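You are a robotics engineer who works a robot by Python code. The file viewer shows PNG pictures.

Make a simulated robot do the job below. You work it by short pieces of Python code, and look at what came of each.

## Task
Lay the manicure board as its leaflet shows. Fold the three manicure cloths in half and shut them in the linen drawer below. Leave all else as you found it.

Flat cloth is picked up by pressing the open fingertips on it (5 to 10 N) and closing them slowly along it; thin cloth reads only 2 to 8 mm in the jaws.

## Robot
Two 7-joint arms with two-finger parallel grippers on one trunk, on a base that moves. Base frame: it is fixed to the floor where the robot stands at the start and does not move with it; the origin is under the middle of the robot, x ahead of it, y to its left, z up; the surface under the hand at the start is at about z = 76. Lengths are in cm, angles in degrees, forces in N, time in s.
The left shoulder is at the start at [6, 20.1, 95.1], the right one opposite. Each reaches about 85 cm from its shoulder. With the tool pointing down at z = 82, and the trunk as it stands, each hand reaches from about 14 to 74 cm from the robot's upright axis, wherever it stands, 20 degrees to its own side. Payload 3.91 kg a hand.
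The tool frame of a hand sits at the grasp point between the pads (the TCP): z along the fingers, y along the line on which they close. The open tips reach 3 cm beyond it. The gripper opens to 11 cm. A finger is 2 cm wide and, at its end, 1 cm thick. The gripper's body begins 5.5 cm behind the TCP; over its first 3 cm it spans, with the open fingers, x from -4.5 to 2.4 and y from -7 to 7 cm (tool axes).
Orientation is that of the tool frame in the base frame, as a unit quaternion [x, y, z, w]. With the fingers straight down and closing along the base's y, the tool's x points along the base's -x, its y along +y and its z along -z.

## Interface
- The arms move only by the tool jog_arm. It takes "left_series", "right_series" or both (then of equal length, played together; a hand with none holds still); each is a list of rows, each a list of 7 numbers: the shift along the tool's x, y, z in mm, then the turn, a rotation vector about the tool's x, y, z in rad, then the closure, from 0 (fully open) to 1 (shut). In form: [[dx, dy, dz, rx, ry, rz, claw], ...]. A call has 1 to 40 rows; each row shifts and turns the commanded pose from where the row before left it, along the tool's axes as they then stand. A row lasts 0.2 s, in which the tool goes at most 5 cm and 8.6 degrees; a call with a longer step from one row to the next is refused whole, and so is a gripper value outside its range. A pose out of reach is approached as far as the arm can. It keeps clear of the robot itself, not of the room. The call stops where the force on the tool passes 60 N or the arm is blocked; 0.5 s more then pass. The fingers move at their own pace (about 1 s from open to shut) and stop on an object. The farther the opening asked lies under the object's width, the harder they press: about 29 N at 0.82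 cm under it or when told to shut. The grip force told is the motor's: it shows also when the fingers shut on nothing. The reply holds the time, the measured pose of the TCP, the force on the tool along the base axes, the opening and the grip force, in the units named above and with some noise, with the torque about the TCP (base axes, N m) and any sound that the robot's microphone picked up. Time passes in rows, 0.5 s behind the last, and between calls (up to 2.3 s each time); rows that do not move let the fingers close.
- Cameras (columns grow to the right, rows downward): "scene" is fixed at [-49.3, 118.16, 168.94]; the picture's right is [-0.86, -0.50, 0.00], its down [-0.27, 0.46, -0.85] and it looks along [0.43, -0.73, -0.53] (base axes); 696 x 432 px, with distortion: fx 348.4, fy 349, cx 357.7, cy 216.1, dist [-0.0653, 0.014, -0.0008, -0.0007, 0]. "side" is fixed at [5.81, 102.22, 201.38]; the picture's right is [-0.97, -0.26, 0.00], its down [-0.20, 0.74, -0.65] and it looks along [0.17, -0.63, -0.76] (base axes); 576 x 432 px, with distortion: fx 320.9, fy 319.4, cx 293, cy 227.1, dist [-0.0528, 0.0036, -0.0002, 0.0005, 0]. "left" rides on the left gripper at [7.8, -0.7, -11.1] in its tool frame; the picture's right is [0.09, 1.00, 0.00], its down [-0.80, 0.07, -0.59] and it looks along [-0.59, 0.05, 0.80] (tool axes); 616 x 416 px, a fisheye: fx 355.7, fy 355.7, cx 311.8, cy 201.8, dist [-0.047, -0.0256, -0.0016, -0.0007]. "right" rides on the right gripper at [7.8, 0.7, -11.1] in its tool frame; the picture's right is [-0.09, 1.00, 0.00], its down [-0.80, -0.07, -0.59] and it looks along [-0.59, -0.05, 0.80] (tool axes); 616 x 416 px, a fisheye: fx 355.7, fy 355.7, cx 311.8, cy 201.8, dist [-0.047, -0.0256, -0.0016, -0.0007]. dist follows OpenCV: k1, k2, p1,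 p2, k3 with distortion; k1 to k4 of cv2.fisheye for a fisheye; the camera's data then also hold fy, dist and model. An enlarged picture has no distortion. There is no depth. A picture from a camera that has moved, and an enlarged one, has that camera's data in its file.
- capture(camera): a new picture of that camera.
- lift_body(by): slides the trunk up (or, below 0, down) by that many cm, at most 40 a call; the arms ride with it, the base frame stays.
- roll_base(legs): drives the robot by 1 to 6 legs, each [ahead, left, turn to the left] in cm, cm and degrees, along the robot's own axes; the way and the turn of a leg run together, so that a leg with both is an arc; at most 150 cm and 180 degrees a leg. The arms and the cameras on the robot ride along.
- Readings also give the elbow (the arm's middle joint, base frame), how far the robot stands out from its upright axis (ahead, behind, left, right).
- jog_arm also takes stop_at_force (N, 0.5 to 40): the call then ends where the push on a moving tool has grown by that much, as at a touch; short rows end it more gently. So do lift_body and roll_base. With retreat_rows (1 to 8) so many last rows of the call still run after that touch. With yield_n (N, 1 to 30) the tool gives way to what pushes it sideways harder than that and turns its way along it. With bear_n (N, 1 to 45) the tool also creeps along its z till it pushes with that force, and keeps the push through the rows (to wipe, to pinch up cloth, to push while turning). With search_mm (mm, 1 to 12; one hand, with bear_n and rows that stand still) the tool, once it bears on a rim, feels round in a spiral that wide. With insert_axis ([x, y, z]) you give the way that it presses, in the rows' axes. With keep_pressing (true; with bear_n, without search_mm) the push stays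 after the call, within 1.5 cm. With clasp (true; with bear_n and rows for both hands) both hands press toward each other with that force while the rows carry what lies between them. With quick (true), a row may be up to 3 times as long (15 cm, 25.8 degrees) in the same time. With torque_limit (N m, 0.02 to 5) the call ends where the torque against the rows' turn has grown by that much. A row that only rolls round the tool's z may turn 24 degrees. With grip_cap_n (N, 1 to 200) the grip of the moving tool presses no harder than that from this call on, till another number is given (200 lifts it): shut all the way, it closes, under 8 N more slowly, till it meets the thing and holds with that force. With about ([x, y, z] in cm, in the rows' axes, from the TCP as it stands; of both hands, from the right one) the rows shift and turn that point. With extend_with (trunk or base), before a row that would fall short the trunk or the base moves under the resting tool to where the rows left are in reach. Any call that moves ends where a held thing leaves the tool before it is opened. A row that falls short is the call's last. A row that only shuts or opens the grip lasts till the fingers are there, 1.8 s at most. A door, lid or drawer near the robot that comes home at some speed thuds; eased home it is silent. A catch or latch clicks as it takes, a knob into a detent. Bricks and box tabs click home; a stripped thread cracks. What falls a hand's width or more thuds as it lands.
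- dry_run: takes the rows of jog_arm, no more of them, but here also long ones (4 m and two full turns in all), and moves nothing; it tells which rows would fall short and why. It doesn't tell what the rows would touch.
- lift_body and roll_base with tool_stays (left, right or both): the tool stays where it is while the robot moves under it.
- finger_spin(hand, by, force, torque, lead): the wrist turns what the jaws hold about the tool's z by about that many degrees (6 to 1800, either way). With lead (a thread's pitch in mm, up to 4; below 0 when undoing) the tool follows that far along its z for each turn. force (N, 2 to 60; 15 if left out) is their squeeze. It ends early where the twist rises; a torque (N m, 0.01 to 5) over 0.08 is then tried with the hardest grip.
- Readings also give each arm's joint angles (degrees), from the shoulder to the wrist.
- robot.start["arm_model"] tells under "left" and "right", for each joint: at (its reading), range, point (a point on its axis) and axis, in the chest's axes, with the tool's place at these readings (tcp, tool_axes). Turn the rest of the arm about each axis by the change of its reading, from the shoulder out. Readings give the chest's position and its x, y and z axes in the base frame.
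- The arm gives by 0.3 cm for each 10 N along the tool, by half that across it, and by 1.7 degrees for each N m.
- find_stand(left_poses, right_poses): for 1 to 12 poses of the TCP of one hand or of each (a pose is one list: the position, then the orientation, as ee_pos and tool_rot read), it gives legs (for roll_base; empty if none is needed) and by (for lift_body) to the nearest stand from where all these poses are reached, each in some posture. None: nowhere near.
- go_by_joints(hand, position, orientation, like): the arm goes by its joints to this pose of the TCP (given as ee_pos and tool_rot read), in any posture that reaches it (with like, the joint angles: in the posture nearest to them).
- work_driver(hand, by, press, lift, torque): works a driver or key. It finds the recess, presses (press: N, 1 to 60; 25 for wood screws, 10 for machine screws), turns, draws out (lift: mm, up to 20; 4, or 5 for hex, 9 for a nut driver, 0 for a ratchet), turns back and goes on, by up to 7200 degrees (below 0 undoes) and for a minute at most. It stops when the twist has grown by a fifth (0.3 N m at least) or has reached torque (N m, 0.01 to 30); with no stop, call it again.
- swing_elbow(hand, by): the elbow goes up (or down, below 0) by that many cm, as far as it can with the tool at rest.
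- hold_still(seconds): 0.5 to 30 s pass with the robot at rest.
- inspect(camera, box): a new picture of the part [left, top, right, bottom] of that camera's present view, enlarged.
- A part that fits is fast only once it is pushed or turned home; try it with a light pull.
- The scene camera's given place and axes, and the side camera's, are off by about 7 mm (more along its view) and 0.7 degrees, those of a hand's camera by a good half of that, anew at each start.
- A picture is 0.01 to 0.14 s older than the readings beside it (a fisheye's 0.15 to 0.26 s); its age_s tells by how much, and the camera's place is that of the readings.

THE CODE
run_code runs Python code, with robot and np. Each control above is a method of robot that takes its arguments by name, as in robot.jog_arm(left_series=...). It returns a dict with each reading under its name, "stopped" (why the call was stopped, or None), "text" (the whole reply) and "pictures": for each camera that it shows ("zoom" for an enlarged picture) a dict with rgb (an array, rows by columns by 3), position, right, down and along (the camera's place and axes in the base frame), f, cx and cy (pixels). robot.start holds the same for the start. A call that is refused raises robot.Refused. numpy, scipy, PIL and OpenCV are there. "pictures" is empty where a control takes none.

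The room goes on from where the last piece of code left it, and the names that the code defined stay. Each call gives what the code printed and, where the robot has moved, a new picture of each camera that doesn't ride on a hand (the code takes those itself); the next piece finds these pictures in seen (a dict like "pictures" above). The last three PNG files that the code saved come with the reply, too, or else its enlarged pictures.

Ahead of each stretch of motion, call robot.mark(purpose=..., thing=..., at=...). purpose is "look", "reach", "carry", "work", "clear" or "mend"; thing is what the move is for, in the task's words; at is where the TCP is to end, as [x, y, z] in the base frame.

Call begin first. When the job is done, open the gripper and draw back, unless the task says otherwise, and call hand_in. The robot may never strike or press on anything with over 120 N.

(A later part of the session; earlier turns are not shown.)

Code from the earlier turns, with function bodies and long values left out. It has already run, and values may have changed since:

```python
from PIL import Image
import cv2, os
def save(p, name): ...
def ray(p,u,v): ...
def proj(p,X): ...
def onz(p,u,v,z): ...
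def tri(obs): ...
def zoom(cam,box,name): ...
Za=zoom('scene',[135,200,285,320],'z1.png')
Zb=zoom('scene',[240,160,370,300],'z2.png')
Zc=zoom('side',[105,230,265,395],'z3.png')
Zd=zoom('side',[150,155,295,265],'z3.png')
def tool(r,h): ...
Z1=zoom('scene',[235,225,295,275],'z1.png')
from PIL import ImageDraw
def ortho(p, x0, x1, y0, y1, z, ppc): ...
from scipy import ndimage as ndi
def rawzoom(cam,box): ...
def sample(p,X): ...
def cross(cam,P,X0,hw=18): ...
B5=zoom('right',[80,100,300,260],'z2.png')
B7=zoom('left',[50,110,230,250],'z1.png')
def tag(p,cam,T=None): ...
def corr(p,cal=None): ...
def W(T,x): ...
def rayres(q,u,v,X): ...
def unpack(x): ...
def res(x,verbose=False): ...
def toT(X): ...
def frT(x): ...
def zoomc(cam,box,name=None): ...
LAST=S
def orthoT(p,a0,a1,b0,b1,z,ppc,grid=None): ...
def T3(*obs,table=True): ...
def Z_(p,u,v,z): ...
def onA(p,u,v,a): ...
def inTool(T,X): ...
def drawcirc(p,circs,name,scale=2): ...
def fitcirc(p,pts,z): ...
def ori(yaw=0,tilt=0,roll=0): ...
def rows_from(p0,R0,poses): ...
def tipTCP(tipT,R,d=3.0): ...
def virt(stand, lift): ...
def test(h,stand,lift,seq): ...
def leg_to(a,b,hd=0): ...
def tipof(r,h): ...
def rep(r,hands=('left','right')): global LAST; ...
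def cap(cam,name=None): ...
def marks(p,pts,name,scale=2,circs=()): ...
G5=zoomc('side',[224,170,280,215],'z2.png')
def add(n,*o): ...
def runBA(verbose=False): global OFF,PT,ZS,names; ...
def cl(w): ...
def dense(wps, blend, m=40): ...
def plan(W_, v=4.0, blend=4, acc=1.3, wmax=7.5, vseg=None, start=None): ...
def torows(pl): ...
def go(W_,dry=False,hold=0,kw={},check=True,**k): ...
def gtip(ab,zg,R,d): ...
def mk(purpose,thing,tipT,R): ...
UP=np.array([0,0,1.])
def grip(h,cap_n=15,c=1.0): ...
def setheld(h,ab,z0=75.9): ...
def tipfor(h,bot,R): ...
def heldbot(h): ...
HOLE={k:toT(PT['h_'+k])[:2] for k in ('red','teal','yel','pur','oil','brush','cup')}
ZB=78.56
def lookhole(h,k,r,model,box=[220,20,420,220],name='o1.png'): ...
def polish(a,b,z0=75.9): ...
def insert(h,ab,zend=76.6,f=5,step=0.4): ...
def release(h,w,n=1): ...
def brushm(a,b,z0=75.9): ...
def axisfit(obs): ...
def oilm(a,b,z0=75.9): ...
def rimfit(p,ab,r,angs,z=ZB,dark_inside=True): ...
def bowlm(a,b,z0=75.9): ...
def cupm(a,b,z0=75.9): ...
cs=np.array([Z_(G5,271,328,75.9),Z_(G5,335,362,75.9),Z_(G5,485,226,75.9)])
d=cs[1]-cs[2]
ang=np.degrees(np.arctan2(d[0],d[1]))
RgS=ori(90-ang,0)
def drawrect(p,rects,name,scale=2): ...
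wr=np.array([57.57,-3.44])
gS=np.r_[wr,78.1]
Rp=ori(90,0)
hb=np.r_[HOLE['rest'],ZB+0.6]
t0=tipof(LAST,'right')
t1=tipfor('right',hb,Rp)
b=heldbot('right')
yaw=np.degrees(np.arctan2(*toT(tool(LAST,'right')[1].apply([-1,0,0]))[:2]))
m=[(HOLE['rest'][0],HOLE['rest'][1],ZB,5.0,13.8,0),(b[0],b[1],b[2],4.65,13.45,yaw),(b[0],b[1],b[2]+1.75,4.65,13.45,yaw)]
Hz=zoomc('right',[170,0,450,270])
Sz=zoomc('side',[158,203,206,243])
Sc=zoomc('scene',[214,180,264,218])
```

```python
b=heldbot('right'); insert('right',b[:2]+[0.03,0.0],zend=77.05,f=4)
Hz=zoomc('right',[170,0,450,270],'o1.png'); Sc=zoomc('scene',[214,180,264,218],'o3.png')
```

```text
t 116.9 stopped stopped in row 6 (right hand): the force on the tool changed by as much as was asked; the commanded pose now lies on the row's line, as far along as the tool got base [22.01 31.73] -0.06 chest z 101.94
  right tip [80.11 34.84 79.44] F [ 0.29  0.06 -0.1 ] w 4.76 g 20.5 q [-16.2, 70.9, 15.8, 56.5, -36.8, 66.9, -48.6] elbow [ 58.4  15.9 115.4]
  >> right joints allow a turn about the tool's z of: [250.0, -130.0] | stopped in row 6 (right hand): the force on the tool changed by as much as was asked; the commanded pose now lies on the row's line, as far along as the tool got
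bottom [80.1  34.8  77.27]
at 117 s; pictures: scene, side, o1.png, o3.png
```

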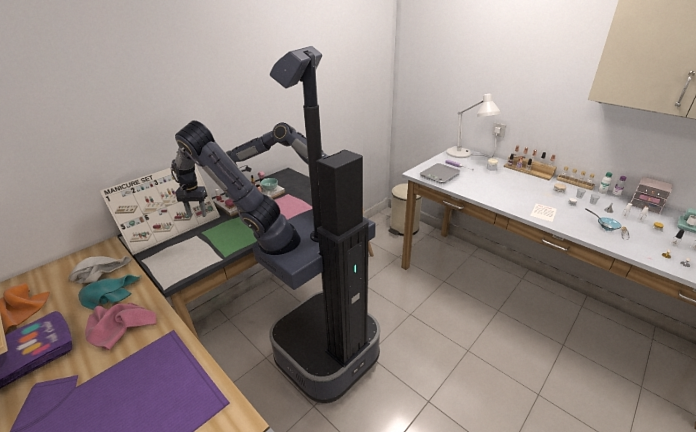

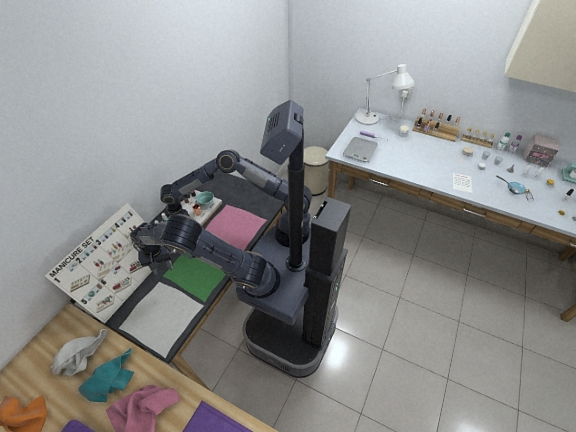

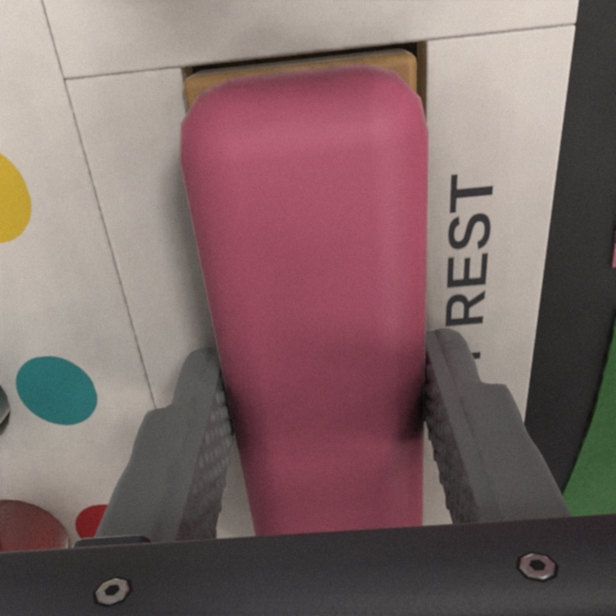

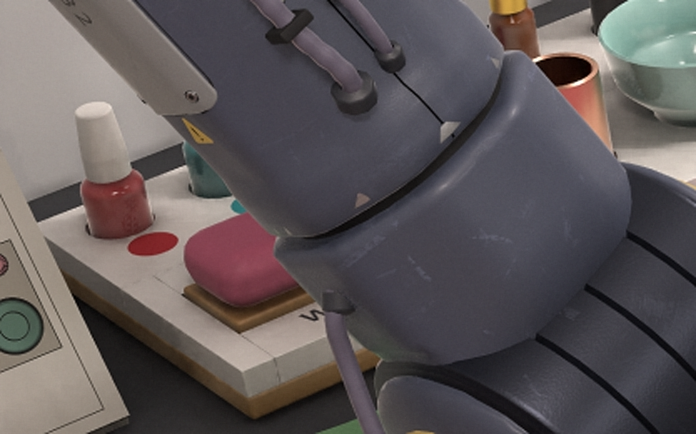

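```python
mk('clear','wrist rest',[76,33,88],Rp)
release('right',6.8)
t0=tipof(LAST,'right')
go({'right':[(t0+[0,0,6],Rp,None),([75,33,88],Rp,cl(4))]},blend=3)
def test2(stand,lift,seq):
    f=virt(stand,lift); ser={}
    for h,s in seq.items():
        poses=[f(tipTCP(t,R),R)+(0.7,) for t,R in s]; ser[h+'_series']=rows_from(*tool(LAST,h),poses)
    return robot.dry_run(**ser)['text']
RL=ori(-90,0); RR=ori(90,0)
def cloth_seq(bc,hw=9.5,bd=38.6):
    pts=[(59.5,bc,80),(59.5,bc,76),(59.5,bc,89),(50,(bc+bd)/2,91),(41,bd,84),(38,bd,74),(31,bd,66),(31,bd,80)]
    return {'left':[([a,b+hw,z],RL) for a,b,z in pts],'right':[([a,b-hw,z],RR) for a,b,z in pts]}
hs=[([39,38,76],ori(90,0,-45)),([45.5,38,66],ori(90,0,-45)),([37,38,66],ori(90,0,-25)),([29,38,66],ori(90,0,-5)),([21,38,65.5],ori(90,0,0)),([21,38,78],ori(90,0,0))]
for st,lf in (((-4,33,0),3),((-6,31,0),3),((-4,33,0),0),((-4,33,0),8)):
    print(st,lf,'handle',test2(st,lf,{'right':hs})); print(' pink',test2(st,lf,cloth_seq(21.2))); print(' green',test2(st,lf,cloth_seq(48.5)))
print('white',test2((-4,61,0),3,cloth_seq(75)))
```

```text
t 117.4 stopped None base [22.01 31.73] -0.06 chest z 101.94
  right tip [80.05 34.77 79.46] F [0.29 0.06 0.2 ] w 6.75 g 0.1 q [-16.1, 70.8, 15.7, 56.7, -36.8, 66.9, -48.6] elbow [ 58.3   15.88 115.4 ]
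  >> right joints allow a turn about the tool's z of: [250.0, -130.0]
7 rows
t 119.3 stopped None base [22.01 31.73] -0.06 chest z 101.94
  right tip [74.99 33.01 87.94] F [0.2  0.04 0.3 ] w 3.95 g 0.0 q [-17.1, 54.9, 17.3, 72.5, -34.7, 68.0, -45.1] elbow [ 54.14  12.28 123.  ]
  >> right joints allow a turn about the tool's z of: [270.0, -140.0]
(-4, 33, 0) 3 handle every row is in reach
 pink every row is in reach
 green every row is in reach
(-6, 31, 0) 3 handle every row is in reach
 pink every row is in reach
 green right hand would fall short: row 1, 2, 3 (row 1: joint 4 at its end (1 is at the shoulder); short by 1.2 cm and 0.0 degrees; another posture of the arm reaches the last pose; with extend_with the robot looks for a place from which the rows are in reach)
(-4, 33, 0) 0 handle every row is in reach
 pink every row is in reach
 green every row is in reach
(-4, 33, 0) 8 handle every row is in reach
 pink every row is in reach
 green every row is in reach
white every row is in reach
at 119 s; pictures: scene, side
```

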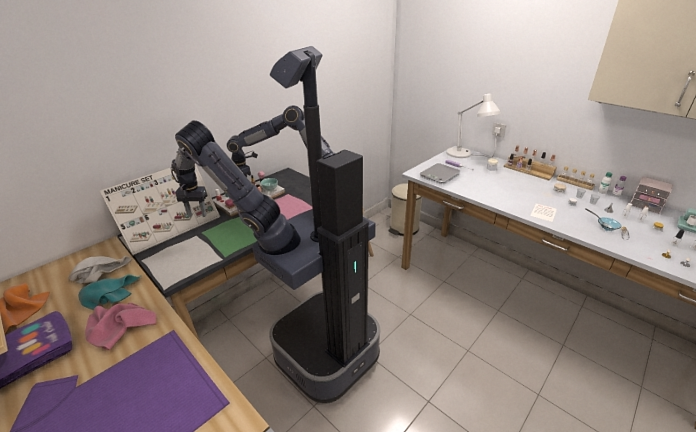

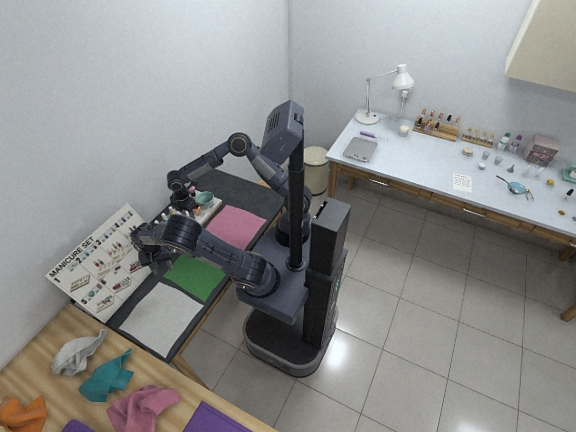

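```python
for st in ((0,34,0),(-2,34,0),(-3,34,0)):
    print(st,'handle',test2(st,0,{'right':hs})); print(' pink',test2(st,0,cloth_seq(21.2,10))); print(' green',test2(st,0,cloth_seq(48.5,10)))
for st in ((-2,58,0),(-2,60,0),(-3,61,0)): print(st,'white',test2(st,0,cloth_seq(75,10)))
```

```text
(0, 34, 0) handle right hand would fall short: row 5, 6 (row 5: the arm would meet the robot's body; short by 3.3 cm and 2.0 degrees; the last pose is in reach with the trunk moved by -10.0 cm; with extend_with the robot looks for a place from which the rows are in reach)
 pink every row is in reach
 green every row is in reach
(-2, 34, 0) handle right hand would fall short: row 5, 6 (row 5: the arm would meet the robot's body; short by 1.0 cm and 1.0 degrees; another posture of the arm reaches the last pose; with extend_with the robot looks for a place from which the rows are in reach)
 pink every row is in reach
 green every row is in reach
(-3, 34, 0) handle every row is in reach
 pink every row is in reach
 green every row is in reach
(-2, 58, 0) white every row is in reach
(-2, 60, 0) white every row is in reach
(-3, 61, 0) white every row is in reach
at 119 s; pictures: scene, side
```

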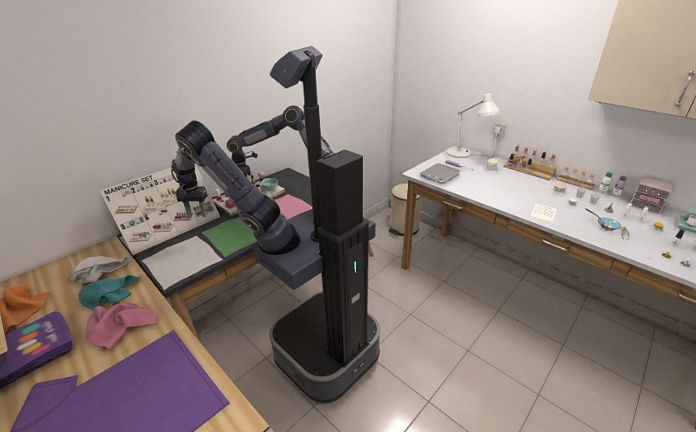

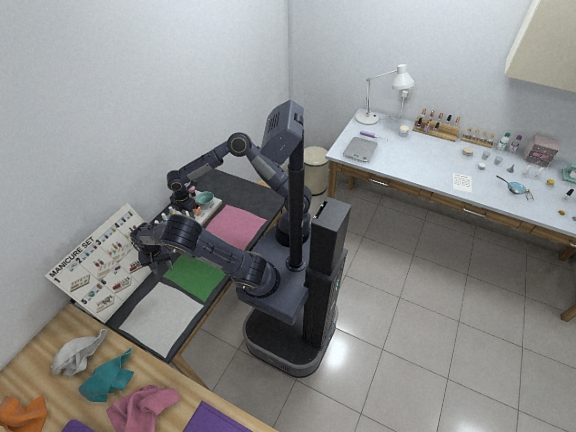

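```python
mk('reach','linen drawer',[49,34.5,88],ori(90,0))
rep(robot.roll_base(legs=[leg_to(-3.7,33.3)]))
K1=zoomc('scene',[228,222,318,290],'z1.png'); K2=cap('left','z2.png'); K3=cap('right','z3.png')
```

```text
t 121.4 stopped None base [-3.56 33.19] -0.16 chest z 101.95
  left tip [38.87 63.79 90.02] F [0.18 0.14 0.2 ] w 5.08 g 0.1 q [11.0, 18.3, 2.3, 105.9, -25.5, 54.8, -39.1] elbow [ 13.01  66.24 131.4 ]
  right tip [49.67 34.62 87.99] F [ 0.33 -0.14  0.4 ] w 3.95 g 0.1 q [-17.0, 55.0, 17.3, 72.1, -34.5, 68.4, -45.3] elbow [ 28.89  13.96 122.9 ]
at 121 s; pictures: scene, side, z1.png, z2.png, z3.png
```

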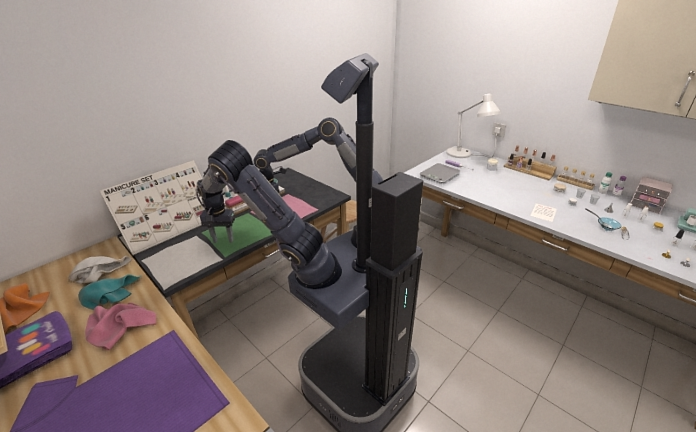

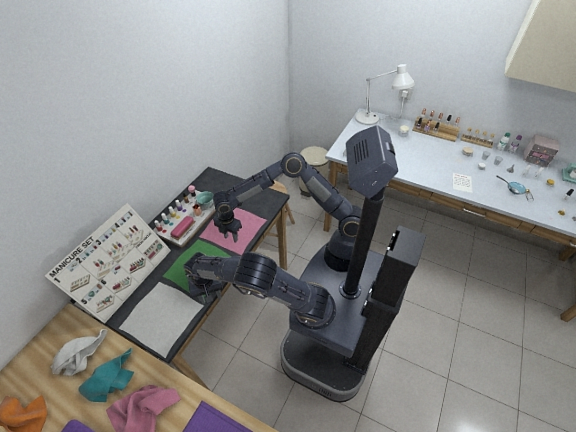

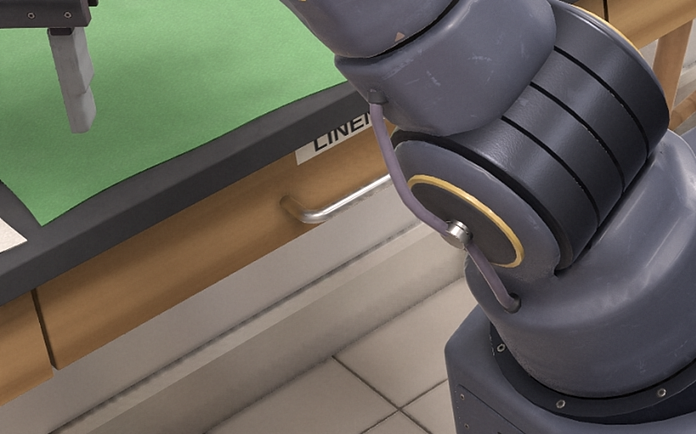

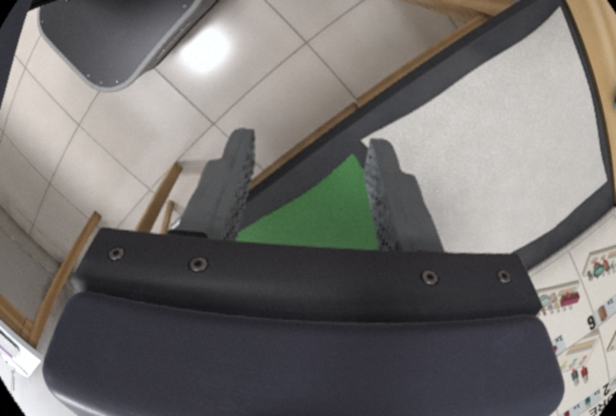

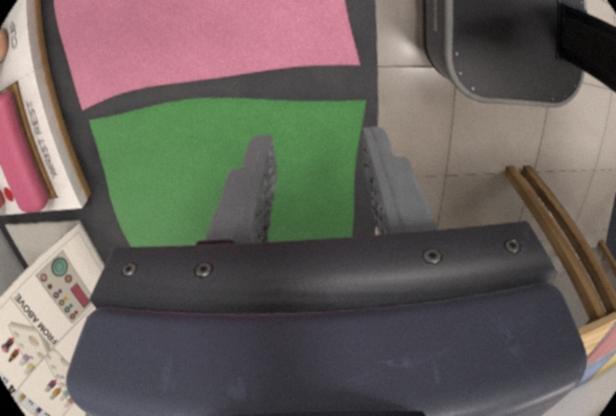

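```python
Rh=ori(90,0,-45); mk('reach','linen drawer handle',[45.5,38,66.5],Rh)
go({'right':[([38,37,84],ori(90,0,-20),cl(4)),([38.5,38,73],Rh,cl(4))]},blend=5,hold=1)
K4=cap('right','o2.png'); K5=zoomc('right',[170,0,450,260],'o1.png'); K6=zoomc('scene',[228,222,318,290],'o3.png')
```

```text
12 rows
t 124.1 stopped None base [-3.55 33.19] -0.16 chest z 101.94
  right tip [38.56 37.97 73.01] F [-0.5  -2.04  0.3 ] w 3.95 g 0.0 q [-55.7, 72.4, -10.9, 117.6, -123.0, 43.2, 81.5] elbow [ 20.61  34.52 120.7 ]
  >> right joints allow a turn about the tool's z of: [160.0, -320.0]
at 124 s; pictures: scene, side, o2.png, o1.png, o3.png
```

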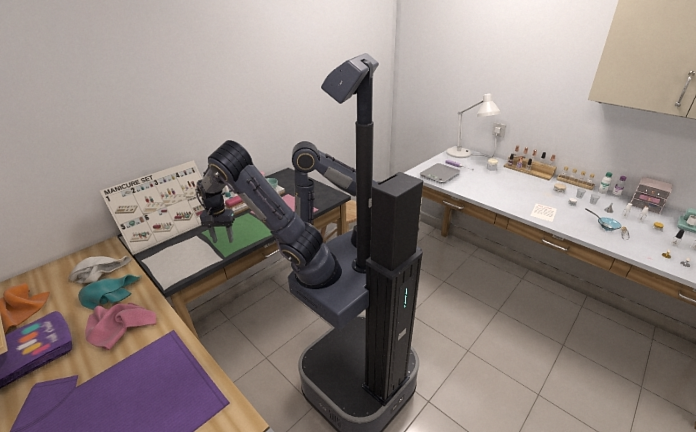

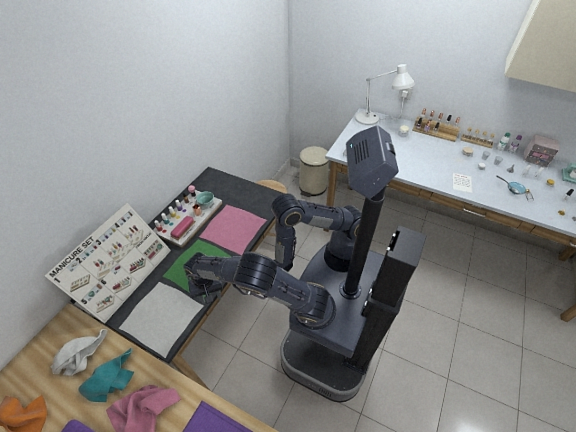

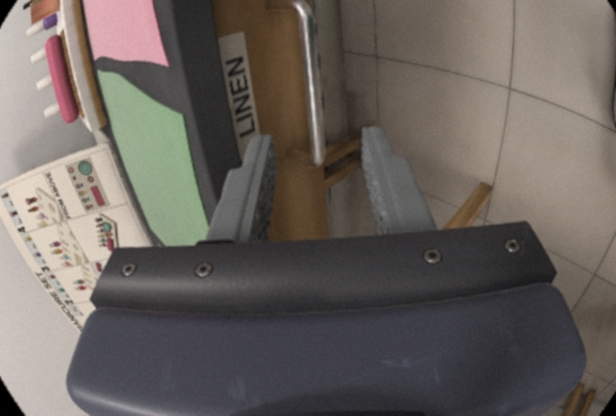

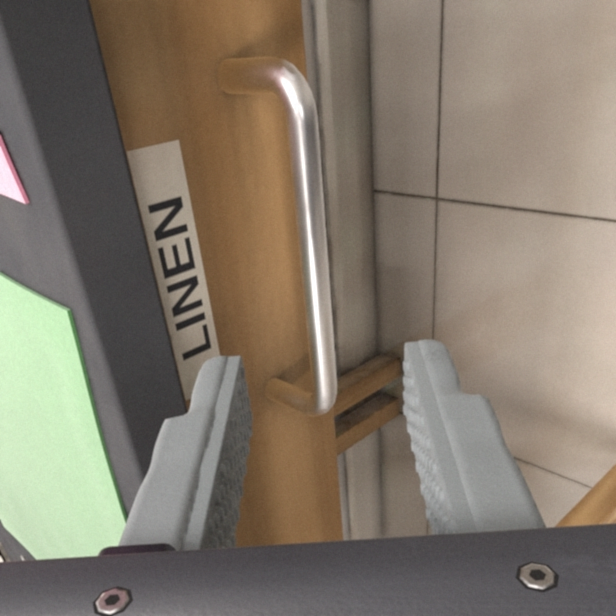

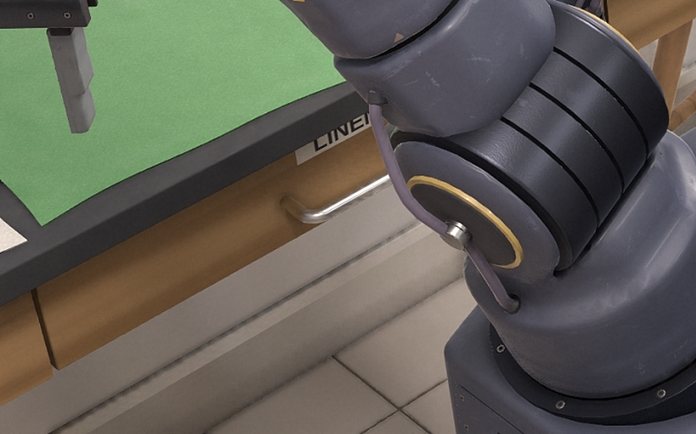

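```python
print('label',T3((K5,179,141),(Z1,482,127),(B7,175,410)))
print('mountR',T3((K5,229,76),(Z1,513,152),(B7,172,357)))
print('mountL',T3((K5,274,389),(Z1,334,249),(B7,497,428)))
print('bendR',T3((K5,291,84),(Z1,538,180),(B7,168,297)))
print('bendL',T3((K5,320,403),(Z1,366,270),(B7,497,371)))
for a in (43.5,44,44.5,45): print(a,onA(K5,303,150,a),onA(K5,322,340,a),onA(Z1,480,208,a),onA(B7,260,308,a))
print('drawer bottom',onA(K5,303,30,47.5),onA(K5,338,500,47.5),onA(K6,200,300,47.5),'table underside',onA(K5,110,80,45.05),onA(K5,165,320,45.05))
print('gaps',onA(Za,403,243,47.5),onA(Za,416,284,47.5),onA(Zb,374,187,47.5),onA(Zb,377,222,47.5))
```

```text
label (array([47.72, 33.41, 70.02]), [0.02, 0.09, 0.08])
mountR (array([47.54, 31.87, 67.6 ]), [0.11, 0.19, 0.12])
mountL (array([47.64, 43.74, 67.56]), [0.1, 0.21, 0.19])
bendR (array([44.91, 32.13, 67.27]), [0.13, 0.23, 0.11])
bendL (array([44.89, 43.55, 67.43]), [0.07, 0.16, 0.16])
43.5 [43.5  33.73 68.5 ] [43.5  39.94 68.41] [43.5  36.78 68.46] [43.5  36.01 68.61]
44 [44.   33.84 68.04] [44.   40.26 67.93] [44.   36.47 68.03] [44.   35.64 68.  ]
44.5 [44.5  33.95 67.57] [44.5  40.57 67.46] [44.5  36.17 67.59] [44.5  35.28 67.4 ]
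45 [45.   34.06 67.1 ] [45.   40.89 66.99] [45.   35.87 67.16] [45.   34.92 66.79]
drawer bottom [47.5  30.92 64.24] [47.5  51.97 64.48] [47.5  51.84 63.29] table underside [45.05 31.32 73.47] [45.05 37.68 73.56]
gaps [47.5  63.22 70.99] [47.5  63.03 64.24] [47.5  12.64 71.13] [47.5  12.66 64.01]
at 124 s; pictures: none, as the robot has not moved
```

```python
BAR=np.array([44.55,37.9,67.5])
def bartip(a,roll,d=1.1): R=ori(90,0,roll); return np.array([a,BAR[1],BAR[2]])+toT(R.apply([0,0,d])),R
g,Rh=bartip(BAR[0],-45)
pull=[bartip(a,r)+(1.0,) for a,r in ((41.5,-42),(36.5,-30),(31.5,-16),(26.5,-4),(23.5,0),(20.5,0))]
go({'right':[(g+[-2.5,0,2.5],Rh,cl(2.8)),(g,Rh,cl(2.7))]+pull+[(pull[-1][0]+[0,0,12],pull[-1][1],cl(3))]},dry=True,blend=0.5)
```

```text
16 rows; dry: right hand would fall short: row 12, 13, 14, 15, 16 (row 12: the arm would meet the robot's body; short by 3.2 cm and 0.0 degrees; another posture of the arm reaches the last pose; with extend_with the robot looks for a place from which the rows are in reach)
at 124 s; pictures: scene, side
```

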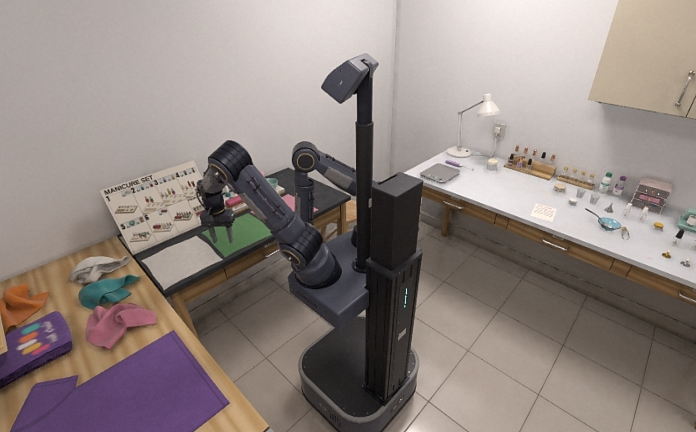

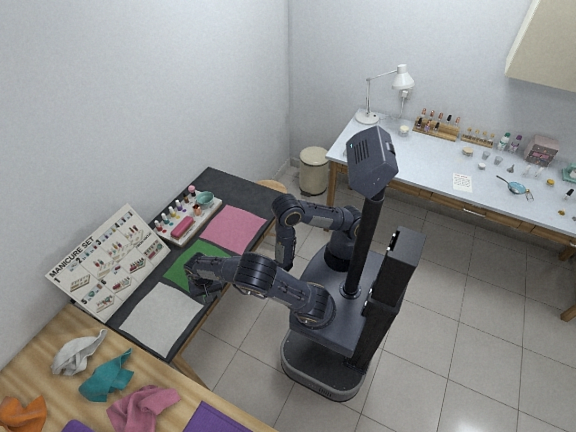

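```python
def trypull(prof,b=37.9,lift=True):
    BAR[1]=b; g,Rh=bartip(BAR[0],-45)
    pull=[bartip(a,r)+(0.9,) for a,r in prof]
    poses=[(tipTCP(g,Rh),Rh,0.75)]+[(tipTCP(p,R),R,c) for p,R,c in pull]
    if lift: poses.append((poses[-1][0]+[0,0,12],poses[-1][1],0.7))
    print(b,prof[-1],robot.dry_run(right_series=rows_from(*tool(LAST,'right'),poses))['text'][:170])
for b in (35.5,37.9,40.5):
    for end in (0,5):
        trypull([(41.5,-42),(38.5,-33),(35.5,-22),(32.5,-12),(29.5,-4),(27,end*0.5),(25,end),(24,end),(23,end),(22,end),(21,end),(20,end)],b)
BAR[1]=37.9
```

```text
35.5 (20, 0) right hand would fall short: row 13, 14 (row 13: the arm would meet the robot's body; short by 0.6 cm and 0.0 degrees; another posture of the arm reaches the last pose; w
35.5 (20, 5) every row is in reach
37.9 (20, 0) right hand would fall short: row 13, 14 (row 13: the arm would meet the robot's body; short by 0.6 cm and 0.0 degrees; another posture of the arm reaches the last pose; w
37.9 (20, 5) every row is in reach
40.5 (20, 0) right hand would fall short: row 13, 14 (row 13: the arm would meet the robot's body; short by 0.6 cm and 0.0 degrees; another posture of the arm reaches the last pose; w
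40.5 (20, 5) every row is in reach
at 124 s; pictures: scene, side
```

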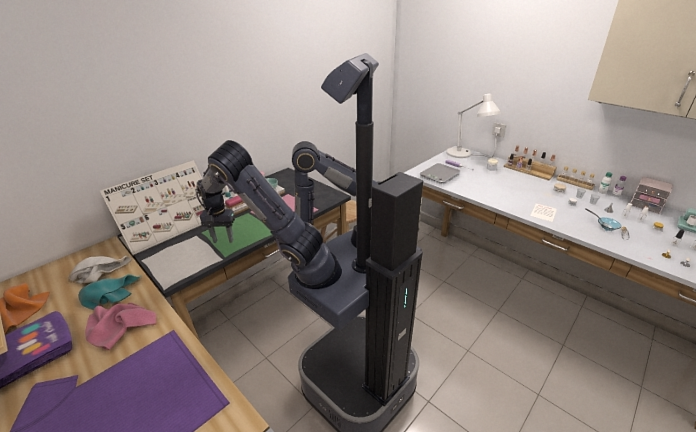

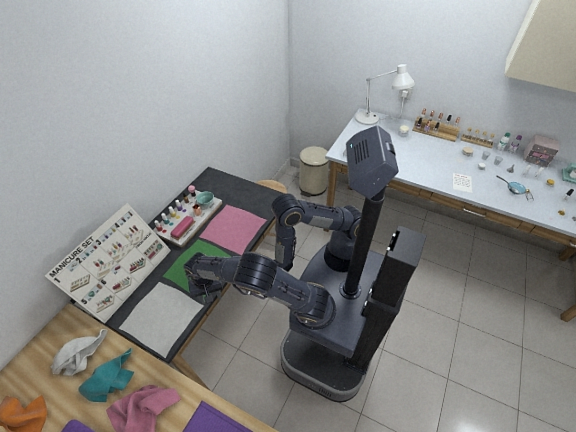

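```python
g,Rh=bartip(BAR[0],-45); mk('reach','linen drawer handle',g,Rh)
go({'right':[(g+[-2.5,0,2.5],Rh,cl(2.7)),(g,Rh,cl(2.6))]},v=2.5,blend=1,vseg=[2.5,1.2])
grip('right',20)
K5=zoomc('right',[170,0,450,260],'o1.png')
def pullposes(a0,a1,step=0.8,c=1.0):
    n=int(np.ceil(abs(a1-a0)/step)); out=[]
    for a in np.linspace(a0,a1,n+1)[1:]:
        r=np.interp(a,[20,25,28,31,34,37,41,44.55],[3,1,-1,-6,-15,-26,-39,-45]); p,R=bartip(a,r); out.append((tipTCP(p,R),R,c))
    return out
print(robot.dry_run(right_series=rows_from(*tool(LAST,'right'),pullposes(44.55,20.6)))['text'])
```

```text
7 rows
t 125.7 stopped None base [-3.55 33.19] -0.16 chest z 101.98
  right tip [45.33 37.93 66.66] F [-0.05 -1.75  0.  ] w 2.66 g 0.1 q [-47.0, 83.0, -14.3, 102.8, -129.7, 39.3, 80.7] elbow [ 25.28  34.66 114.3 ]
  >> right joints allow a turn about the tool's z of: [160.0, -120.0]
t 127.9 stopped None base [-3.55 33.19] -0.16 chest z 101.98
  right tip [45.27 37.93 66.7 ] F [-0.15 -2.28  0.3 ] w 0.98 g 18.5 q [-47.2, 83.1, -14.4, 102.9, -129.5, 39.3, 80.3] elbow [ 25.26  34.76 114.3 ]
  >> right joints allow a turn about the tool's z of: [160.0, -120.0]
every row is in reach
at 128 s; pictures: scene, side, o1.png
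```

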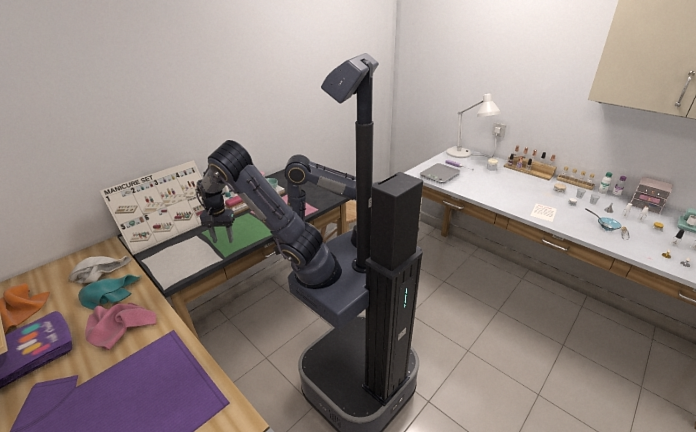

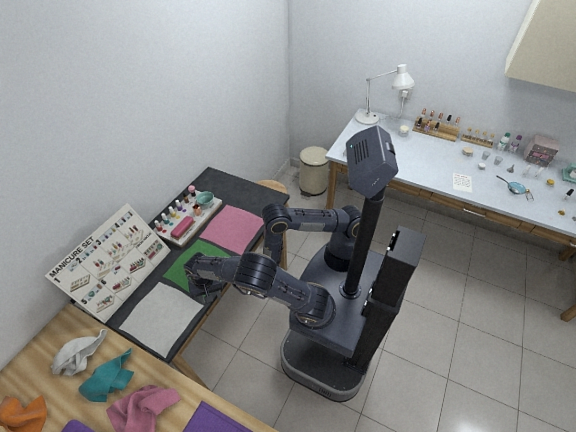

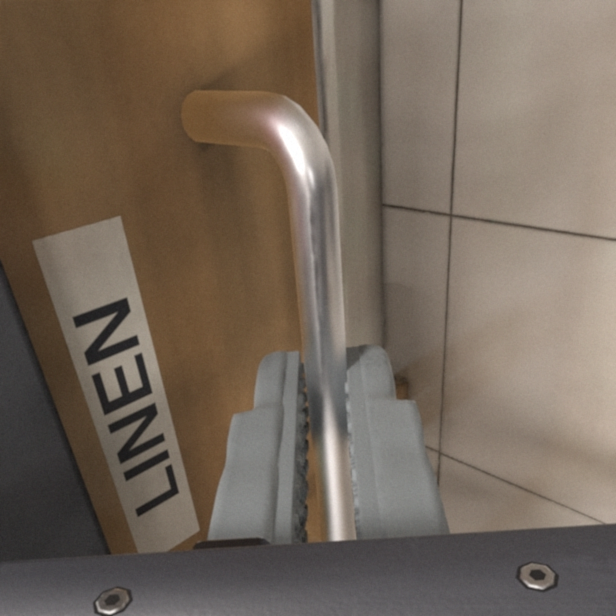

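```python
mk('work','linen drawer',*bartip(20.6,3))
r=robot.jog_arm(right_series=rows_from(*tool(LAST,'right'),pullposes(44.55,20.6)),stop_at_force=25); rep(r,['right']); print(r['right_moment'])
K4=cap('right','o2.png'); K7=zoomc('side',[190,220,320,340],'o1.png'); K8=zoomc('scene',[200,215,340,330],'o3.png')
```

```text
t 137.3 stopped None base [-3.55 33.19] -0.16 chest z 101.9
  right tip [20.57 37.89 66.38] F [2.2  0.24 1.8 ] w 0.98 g 17.9 q [-75.7, 78.9, -29.7, 118.4, -102.6, -23.1, 73.7] elbow [ 10.6   41.05 119.  ]
  >> right joints allow a turn about the tool's z of: [20.0, -210.0]
[-0.06, 0.01, 0.26]
at 137 s; pictures: scene, side, o2.png, o1.png, o3.png
```

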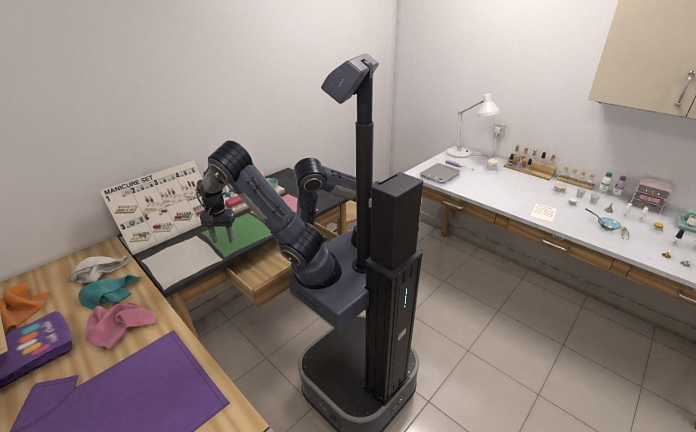

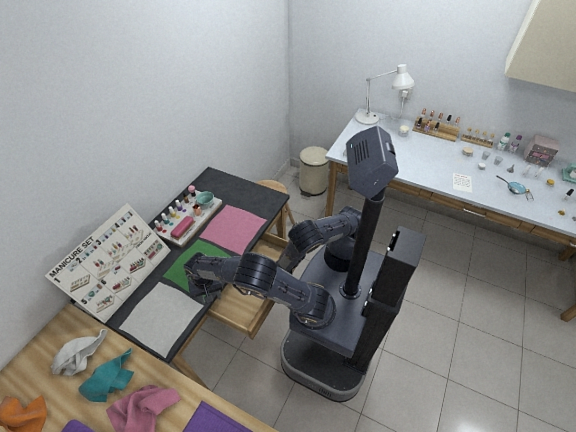

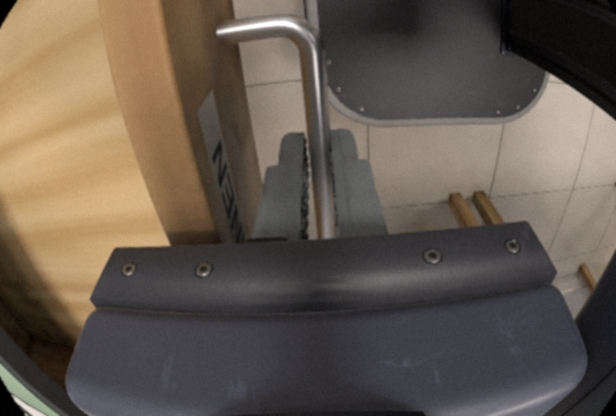

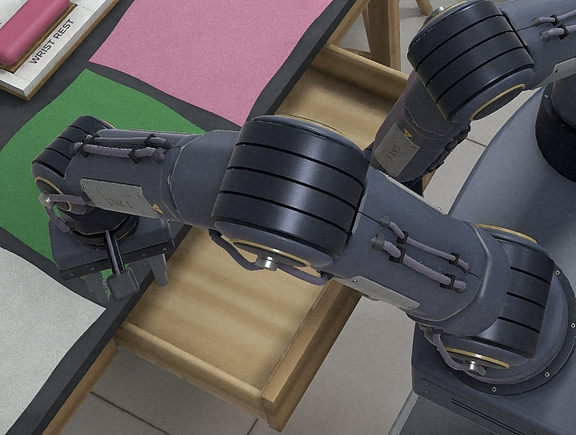

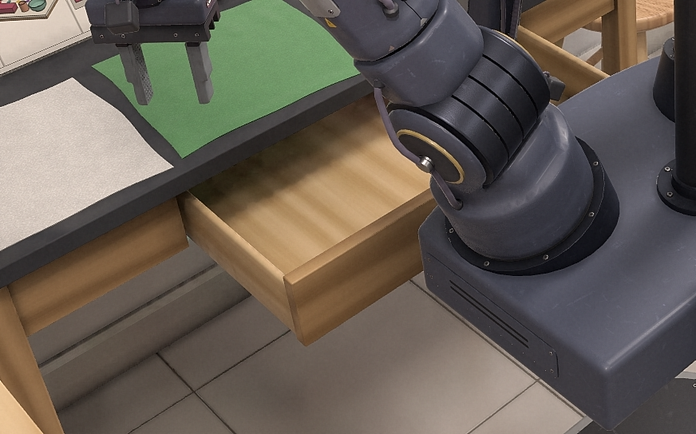

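```python
print('front top outer',T3((K7,274,402),(K8,292,285)),'inner',T3((K7,262,396),(K8,284,277)),'bottom',T3((K7,281,432),(K8,305,346)))
print('on a=23.65',onA(K7,274,402,23.65),onA(K8,292,285,23.65),onA(K7,281,432,23.65),onA(K8,305,346,23.65))
for z in (70.5,71.5): print(z,'left wall',Z_(K7,200,362,z),Z_(K8,240,236,z),'right wall',Z_(K7,360,58,z),Z_(K8,560,50,z))
for z in (64.5,65,65.5): print(z,'floor edge right',Z_(K7,350,88,z),'floor/front',Z_(K7,290,350,z),Z_(K4,150,180,z))
CL={}
def outline(p,seed,a0,a1,b0,b1,z=76.0,tol=22):
    im=np.asarray(orthoT(p,a0,a1,b0,b1,z,10)).astype(np.float32); lab=cv2.cvtColor(im/255,cv2.COLOR_RGB2Lab)
    i,j=int((a1-seed[0])*10),int((b1-seed[1])*10); ref=lab[i-5:i+5,j-5:j+5].mean((0,1))
    m=np.linalg.norm((lab-ref)*[0.7,1,1],axis=-1)<tol; l,n=ndi.label(ndi.binary_opening(m,iterations=2)); m=ndi.binary_fill_holes(l==l[i,j])
    return m,im
im=orthoT(Zd,43,76,5,38,75.95,25,2); im2=orthoT(Zc,43,76,33,91,75.95,18,2); im.save('o1.png'); im2.save('o2.png')
```

```text
front top outer (array([24.19, 62.6 , 72.77]), [0.09, 0.09]) inner (array([25.76, 62.58, 72.81]), [0.04, 0.04]) bottom (array([24.2 , 62.7 , 63.84]), [0.07, 0.07])
on a=23.65 [23.65 63.01 74.49] [23.65 62.94 73.31] [23.65 63.16 65.75] [23.65 63.03 64.45]
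70.5 left wall [35.29 61.65 70.5 ] [37.25 61.34 70.5 ] right wall [40.67 12.67 70.5 ] [37.97 12.56 70.5 ]
71.5 left wall [34.91 61.95 71.5 ] [36.14 61.8  71.5 ] right wall [40.25 13.34 71.5 ] [36.86 13.51 71.5 ]
64.5 floor edge right [41.8  14.27 64.5 ] floor/front [28.42 53.46 64.5 ] [30.42 39.67 64.5 ]
65 floor edge right [41.59 14.58 65.  ] floor/front [28.26 53.64 65.  ] [30.12 39.38 65.  ]
65.5 floor edge right [41.38 14.9  65.5 ] floor/front [28.1  53.81 65.5 ] [29.83 39.09 65.5 ]
at 137 s; pictures: o1.png, o2.png
```

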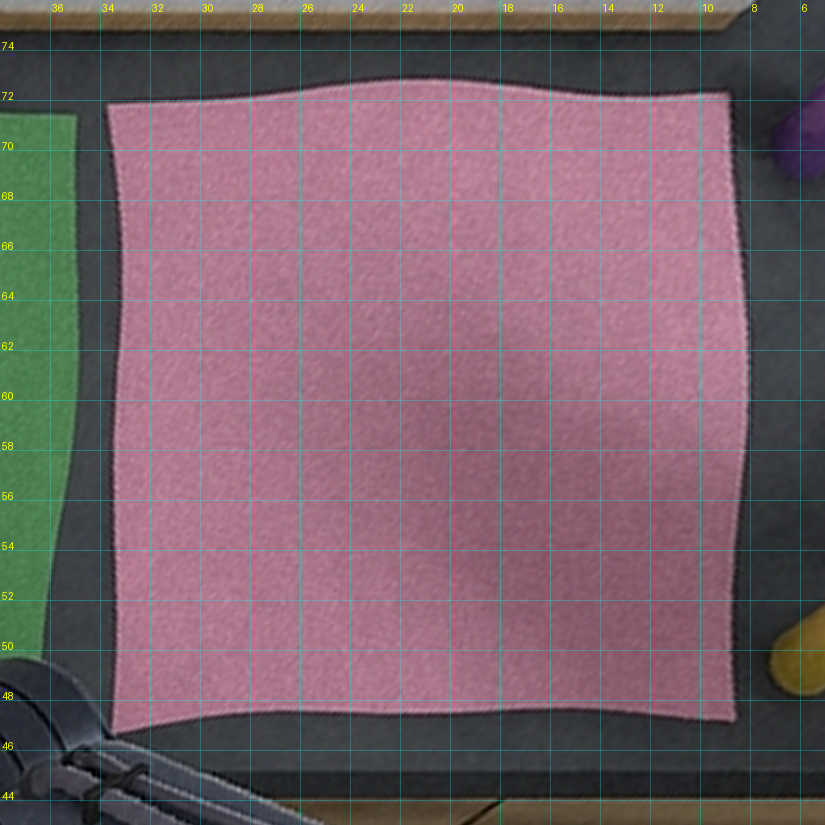

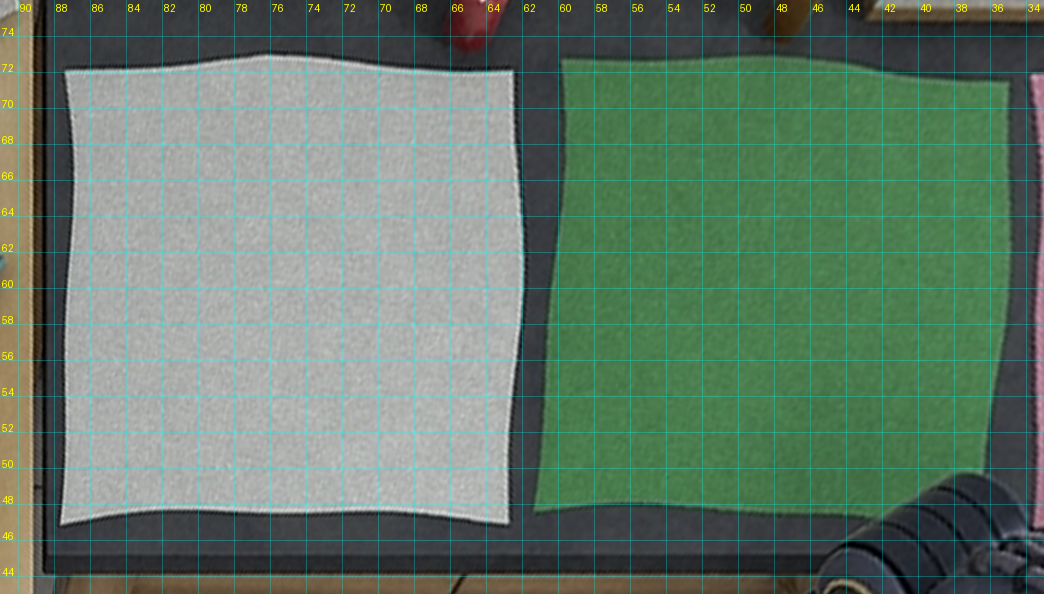

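```python
PK={'left':np.array([59.5,31.0]),'right':np.array([59.85,11.2])}
RLp=ori(-91,0); RRp=ori(89,0); OPEN=5.0
r0=tipof(LAST,'right'); l0=tipof(LAST,'left'); Rr=tool(LAST,'right')[1]
Wp={'right':[(r0+[0.3,0,10],Rr,cl(2.2)),([33,28,84],RRp,cl(OPEN)),(np.r_[PK['right'],82],RRp,cl(OPEN)),(np.r_[PK['right'],76.6],RRp,cl(OPEN))],
    'left':[(l0+[1,-1,0],None,None),([47,53,88],ori(-65,0),cl(OPEN)),(np.r_[PK['left'],82],RLp,cl(OPEN)),(np.r_[PK['left'],76.6],RLp,cl(OPEN))]}
go(Wp,dry=True,blend=[0,3,6,4,0],start={'right':(r0,Rr,cl(2.2))})
```

```text
20 rows; dry: every row is in reach
at 137 s; pictures: scene, side
```

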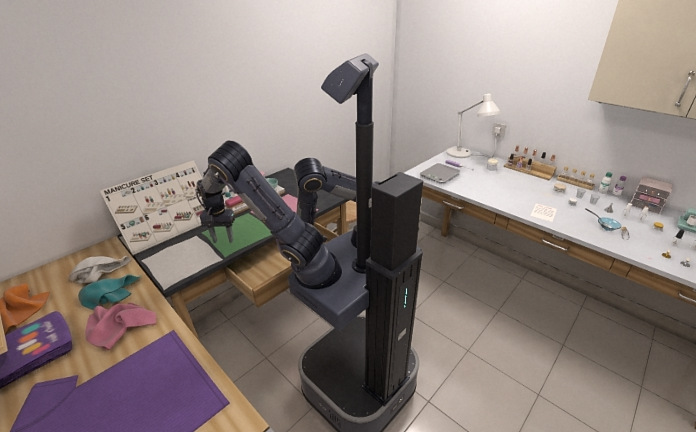

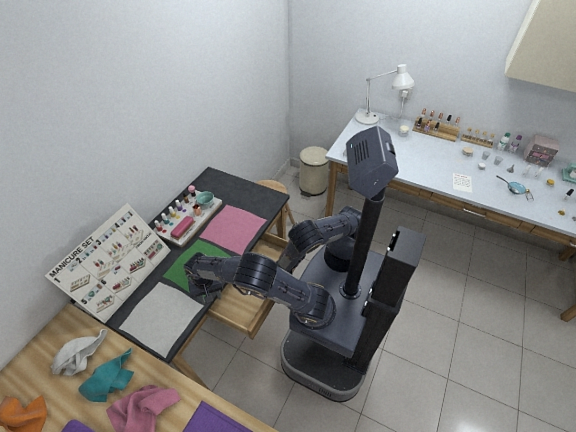

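```python
mk('clear','linen drawer handle',r0+[0,0,10],Rr)
release('right',1.9)
r0=tipof(LAST,'right'); Rr=tool(LAST,'right')[1]
Wp['right'][0]=(r0+[0.1,0,11.5],Rr,cl(1.9))
Wp['right'][-1]=(np.r_[PK['right'],77.0],RRp,cl(OPEN)); Wp['left'][-1]=(np.r_[PK['left'],77.0],RLp,cl(OPEN))
mk('reach','pink manicure cloth',np.r_[PK['right'],76],RRp)
go(Wp,blend=[0,3,6,4,0],kw={'grip_cap_n':200})
M1=cap('left','o1.png'); M2=cap('right','o2.png'); M3=zoomc('side',[170,170,300,280],'o3.png')
```

```text
t 138.4 stopped None base [-3.55 33.19] -0.16 chest z 101.9
  right tip [20.51 37.84 66.37] F [ 0.41 -0.02  0.3 ] w 1.89 g 0.0 q [-75.4, 78.9, -29.8, 118.4, -102.6, -23.5, 73.8] elbow [ 10.82  40.99 119.1 ]
  >> right joints allow a turn about the tool's z of: [20.0, -210.0]
20 rows
t 142.8 stopped None base [-3.55 33.19] -0.16 chest z 101.95
  right tip [59.94 11.14 76.89] F [ 0.45 -0.21  0.1 ] w 4.97 g 0.0 q [-20.7, 76.3, -59.6, 56.1, -138.4, -65.8, 70.0] elbow [ 33.14  21.16 113.5 ]
  left tip [59.47 30.9  77.  ] F [ 0.22 -0.06  0.  ] w 5.08 g 0.0 q [-15.5, 79.2, 12.7, 40.8, -33.6, 70.7, -58.0] elbow [ 34.48  47.05 111.  ]
  >> left joints allow a turn about the tool's z of: [120.0, -250.0] | right joints allow a turn about the tool's z of: [110.0, -250.0]
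at 143 s; pictures: scene, side, o1.png, o2.png, o3.png
```

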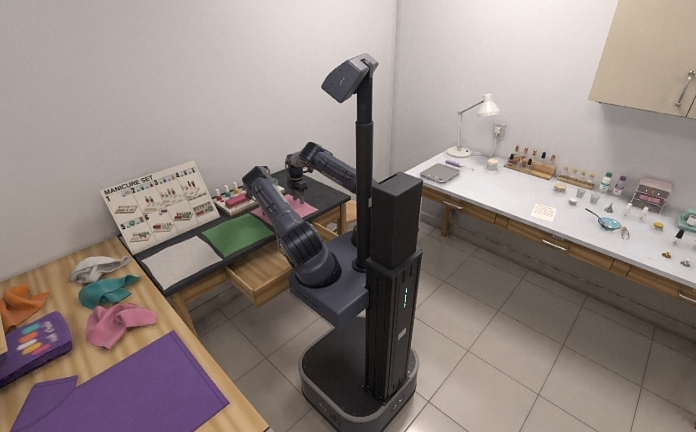

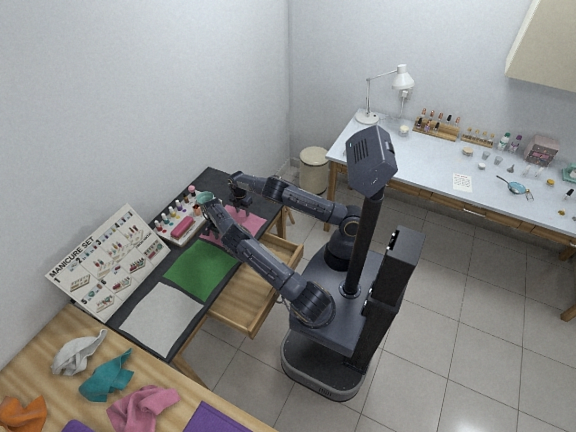

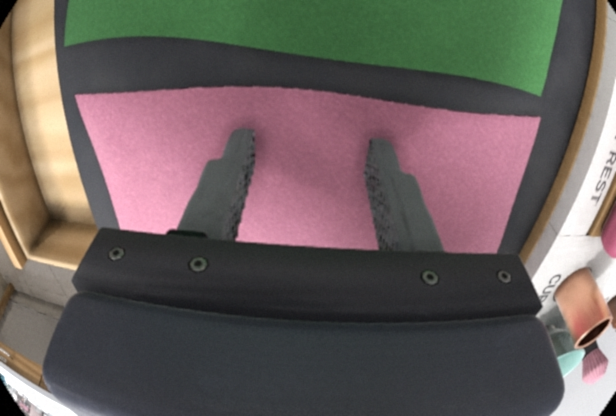

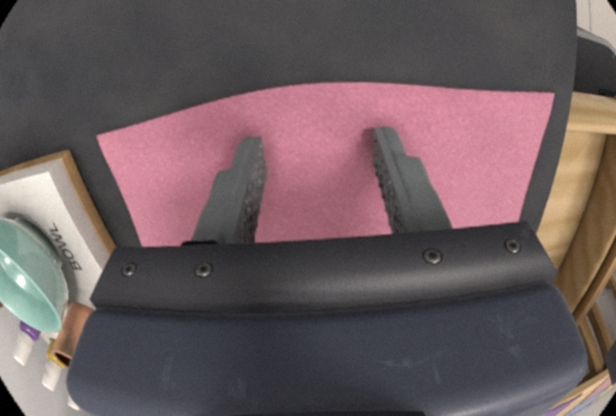

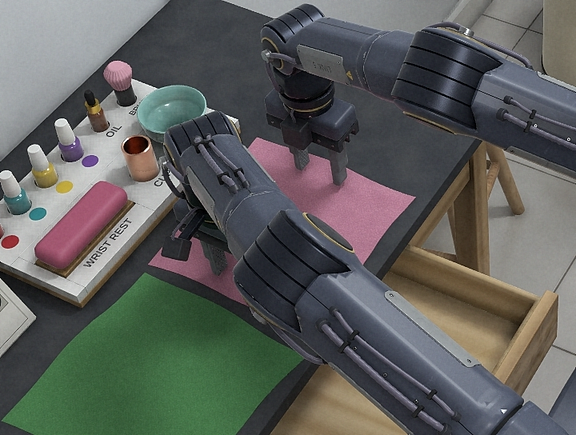

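```python
BD=37.7
def both(mid,half,R2,c=None):
    mid=np.array(mid,float); return {'left':(mid+half,R2[0],c),'right':(mid-half,R2[1],c)}
def merge(*ws): return {h:[w[h] for w in ws] for h in ws[0]}
mid=(np.r_[PK['left'],0]+np.r_[PK['right'],0])/2; half=(np.r_[PK['left'],0]-np.r_[PK['right'],0])/2; hs_=np.array([0,np.linalg.norm(half),0])
Wc=merge(both(mid+[0,0,88],half,(RLp,RRp)),both([44,BD,88],hs_,(RL,RR)),both([42.3,BD,76],hs_,(RL,RR)),both([38.5,BD,73],hs_,(RL,RR)),both([30,BD,65.6],hs_,(RL,RR)),both([30,BD,80],hs_,(RL,RR)))
go(Wc,dry=True,blend=3,v=3.5)
```

```text
24 rows; dry: every row is in reach
at 143 s; pictures: scene, side
```

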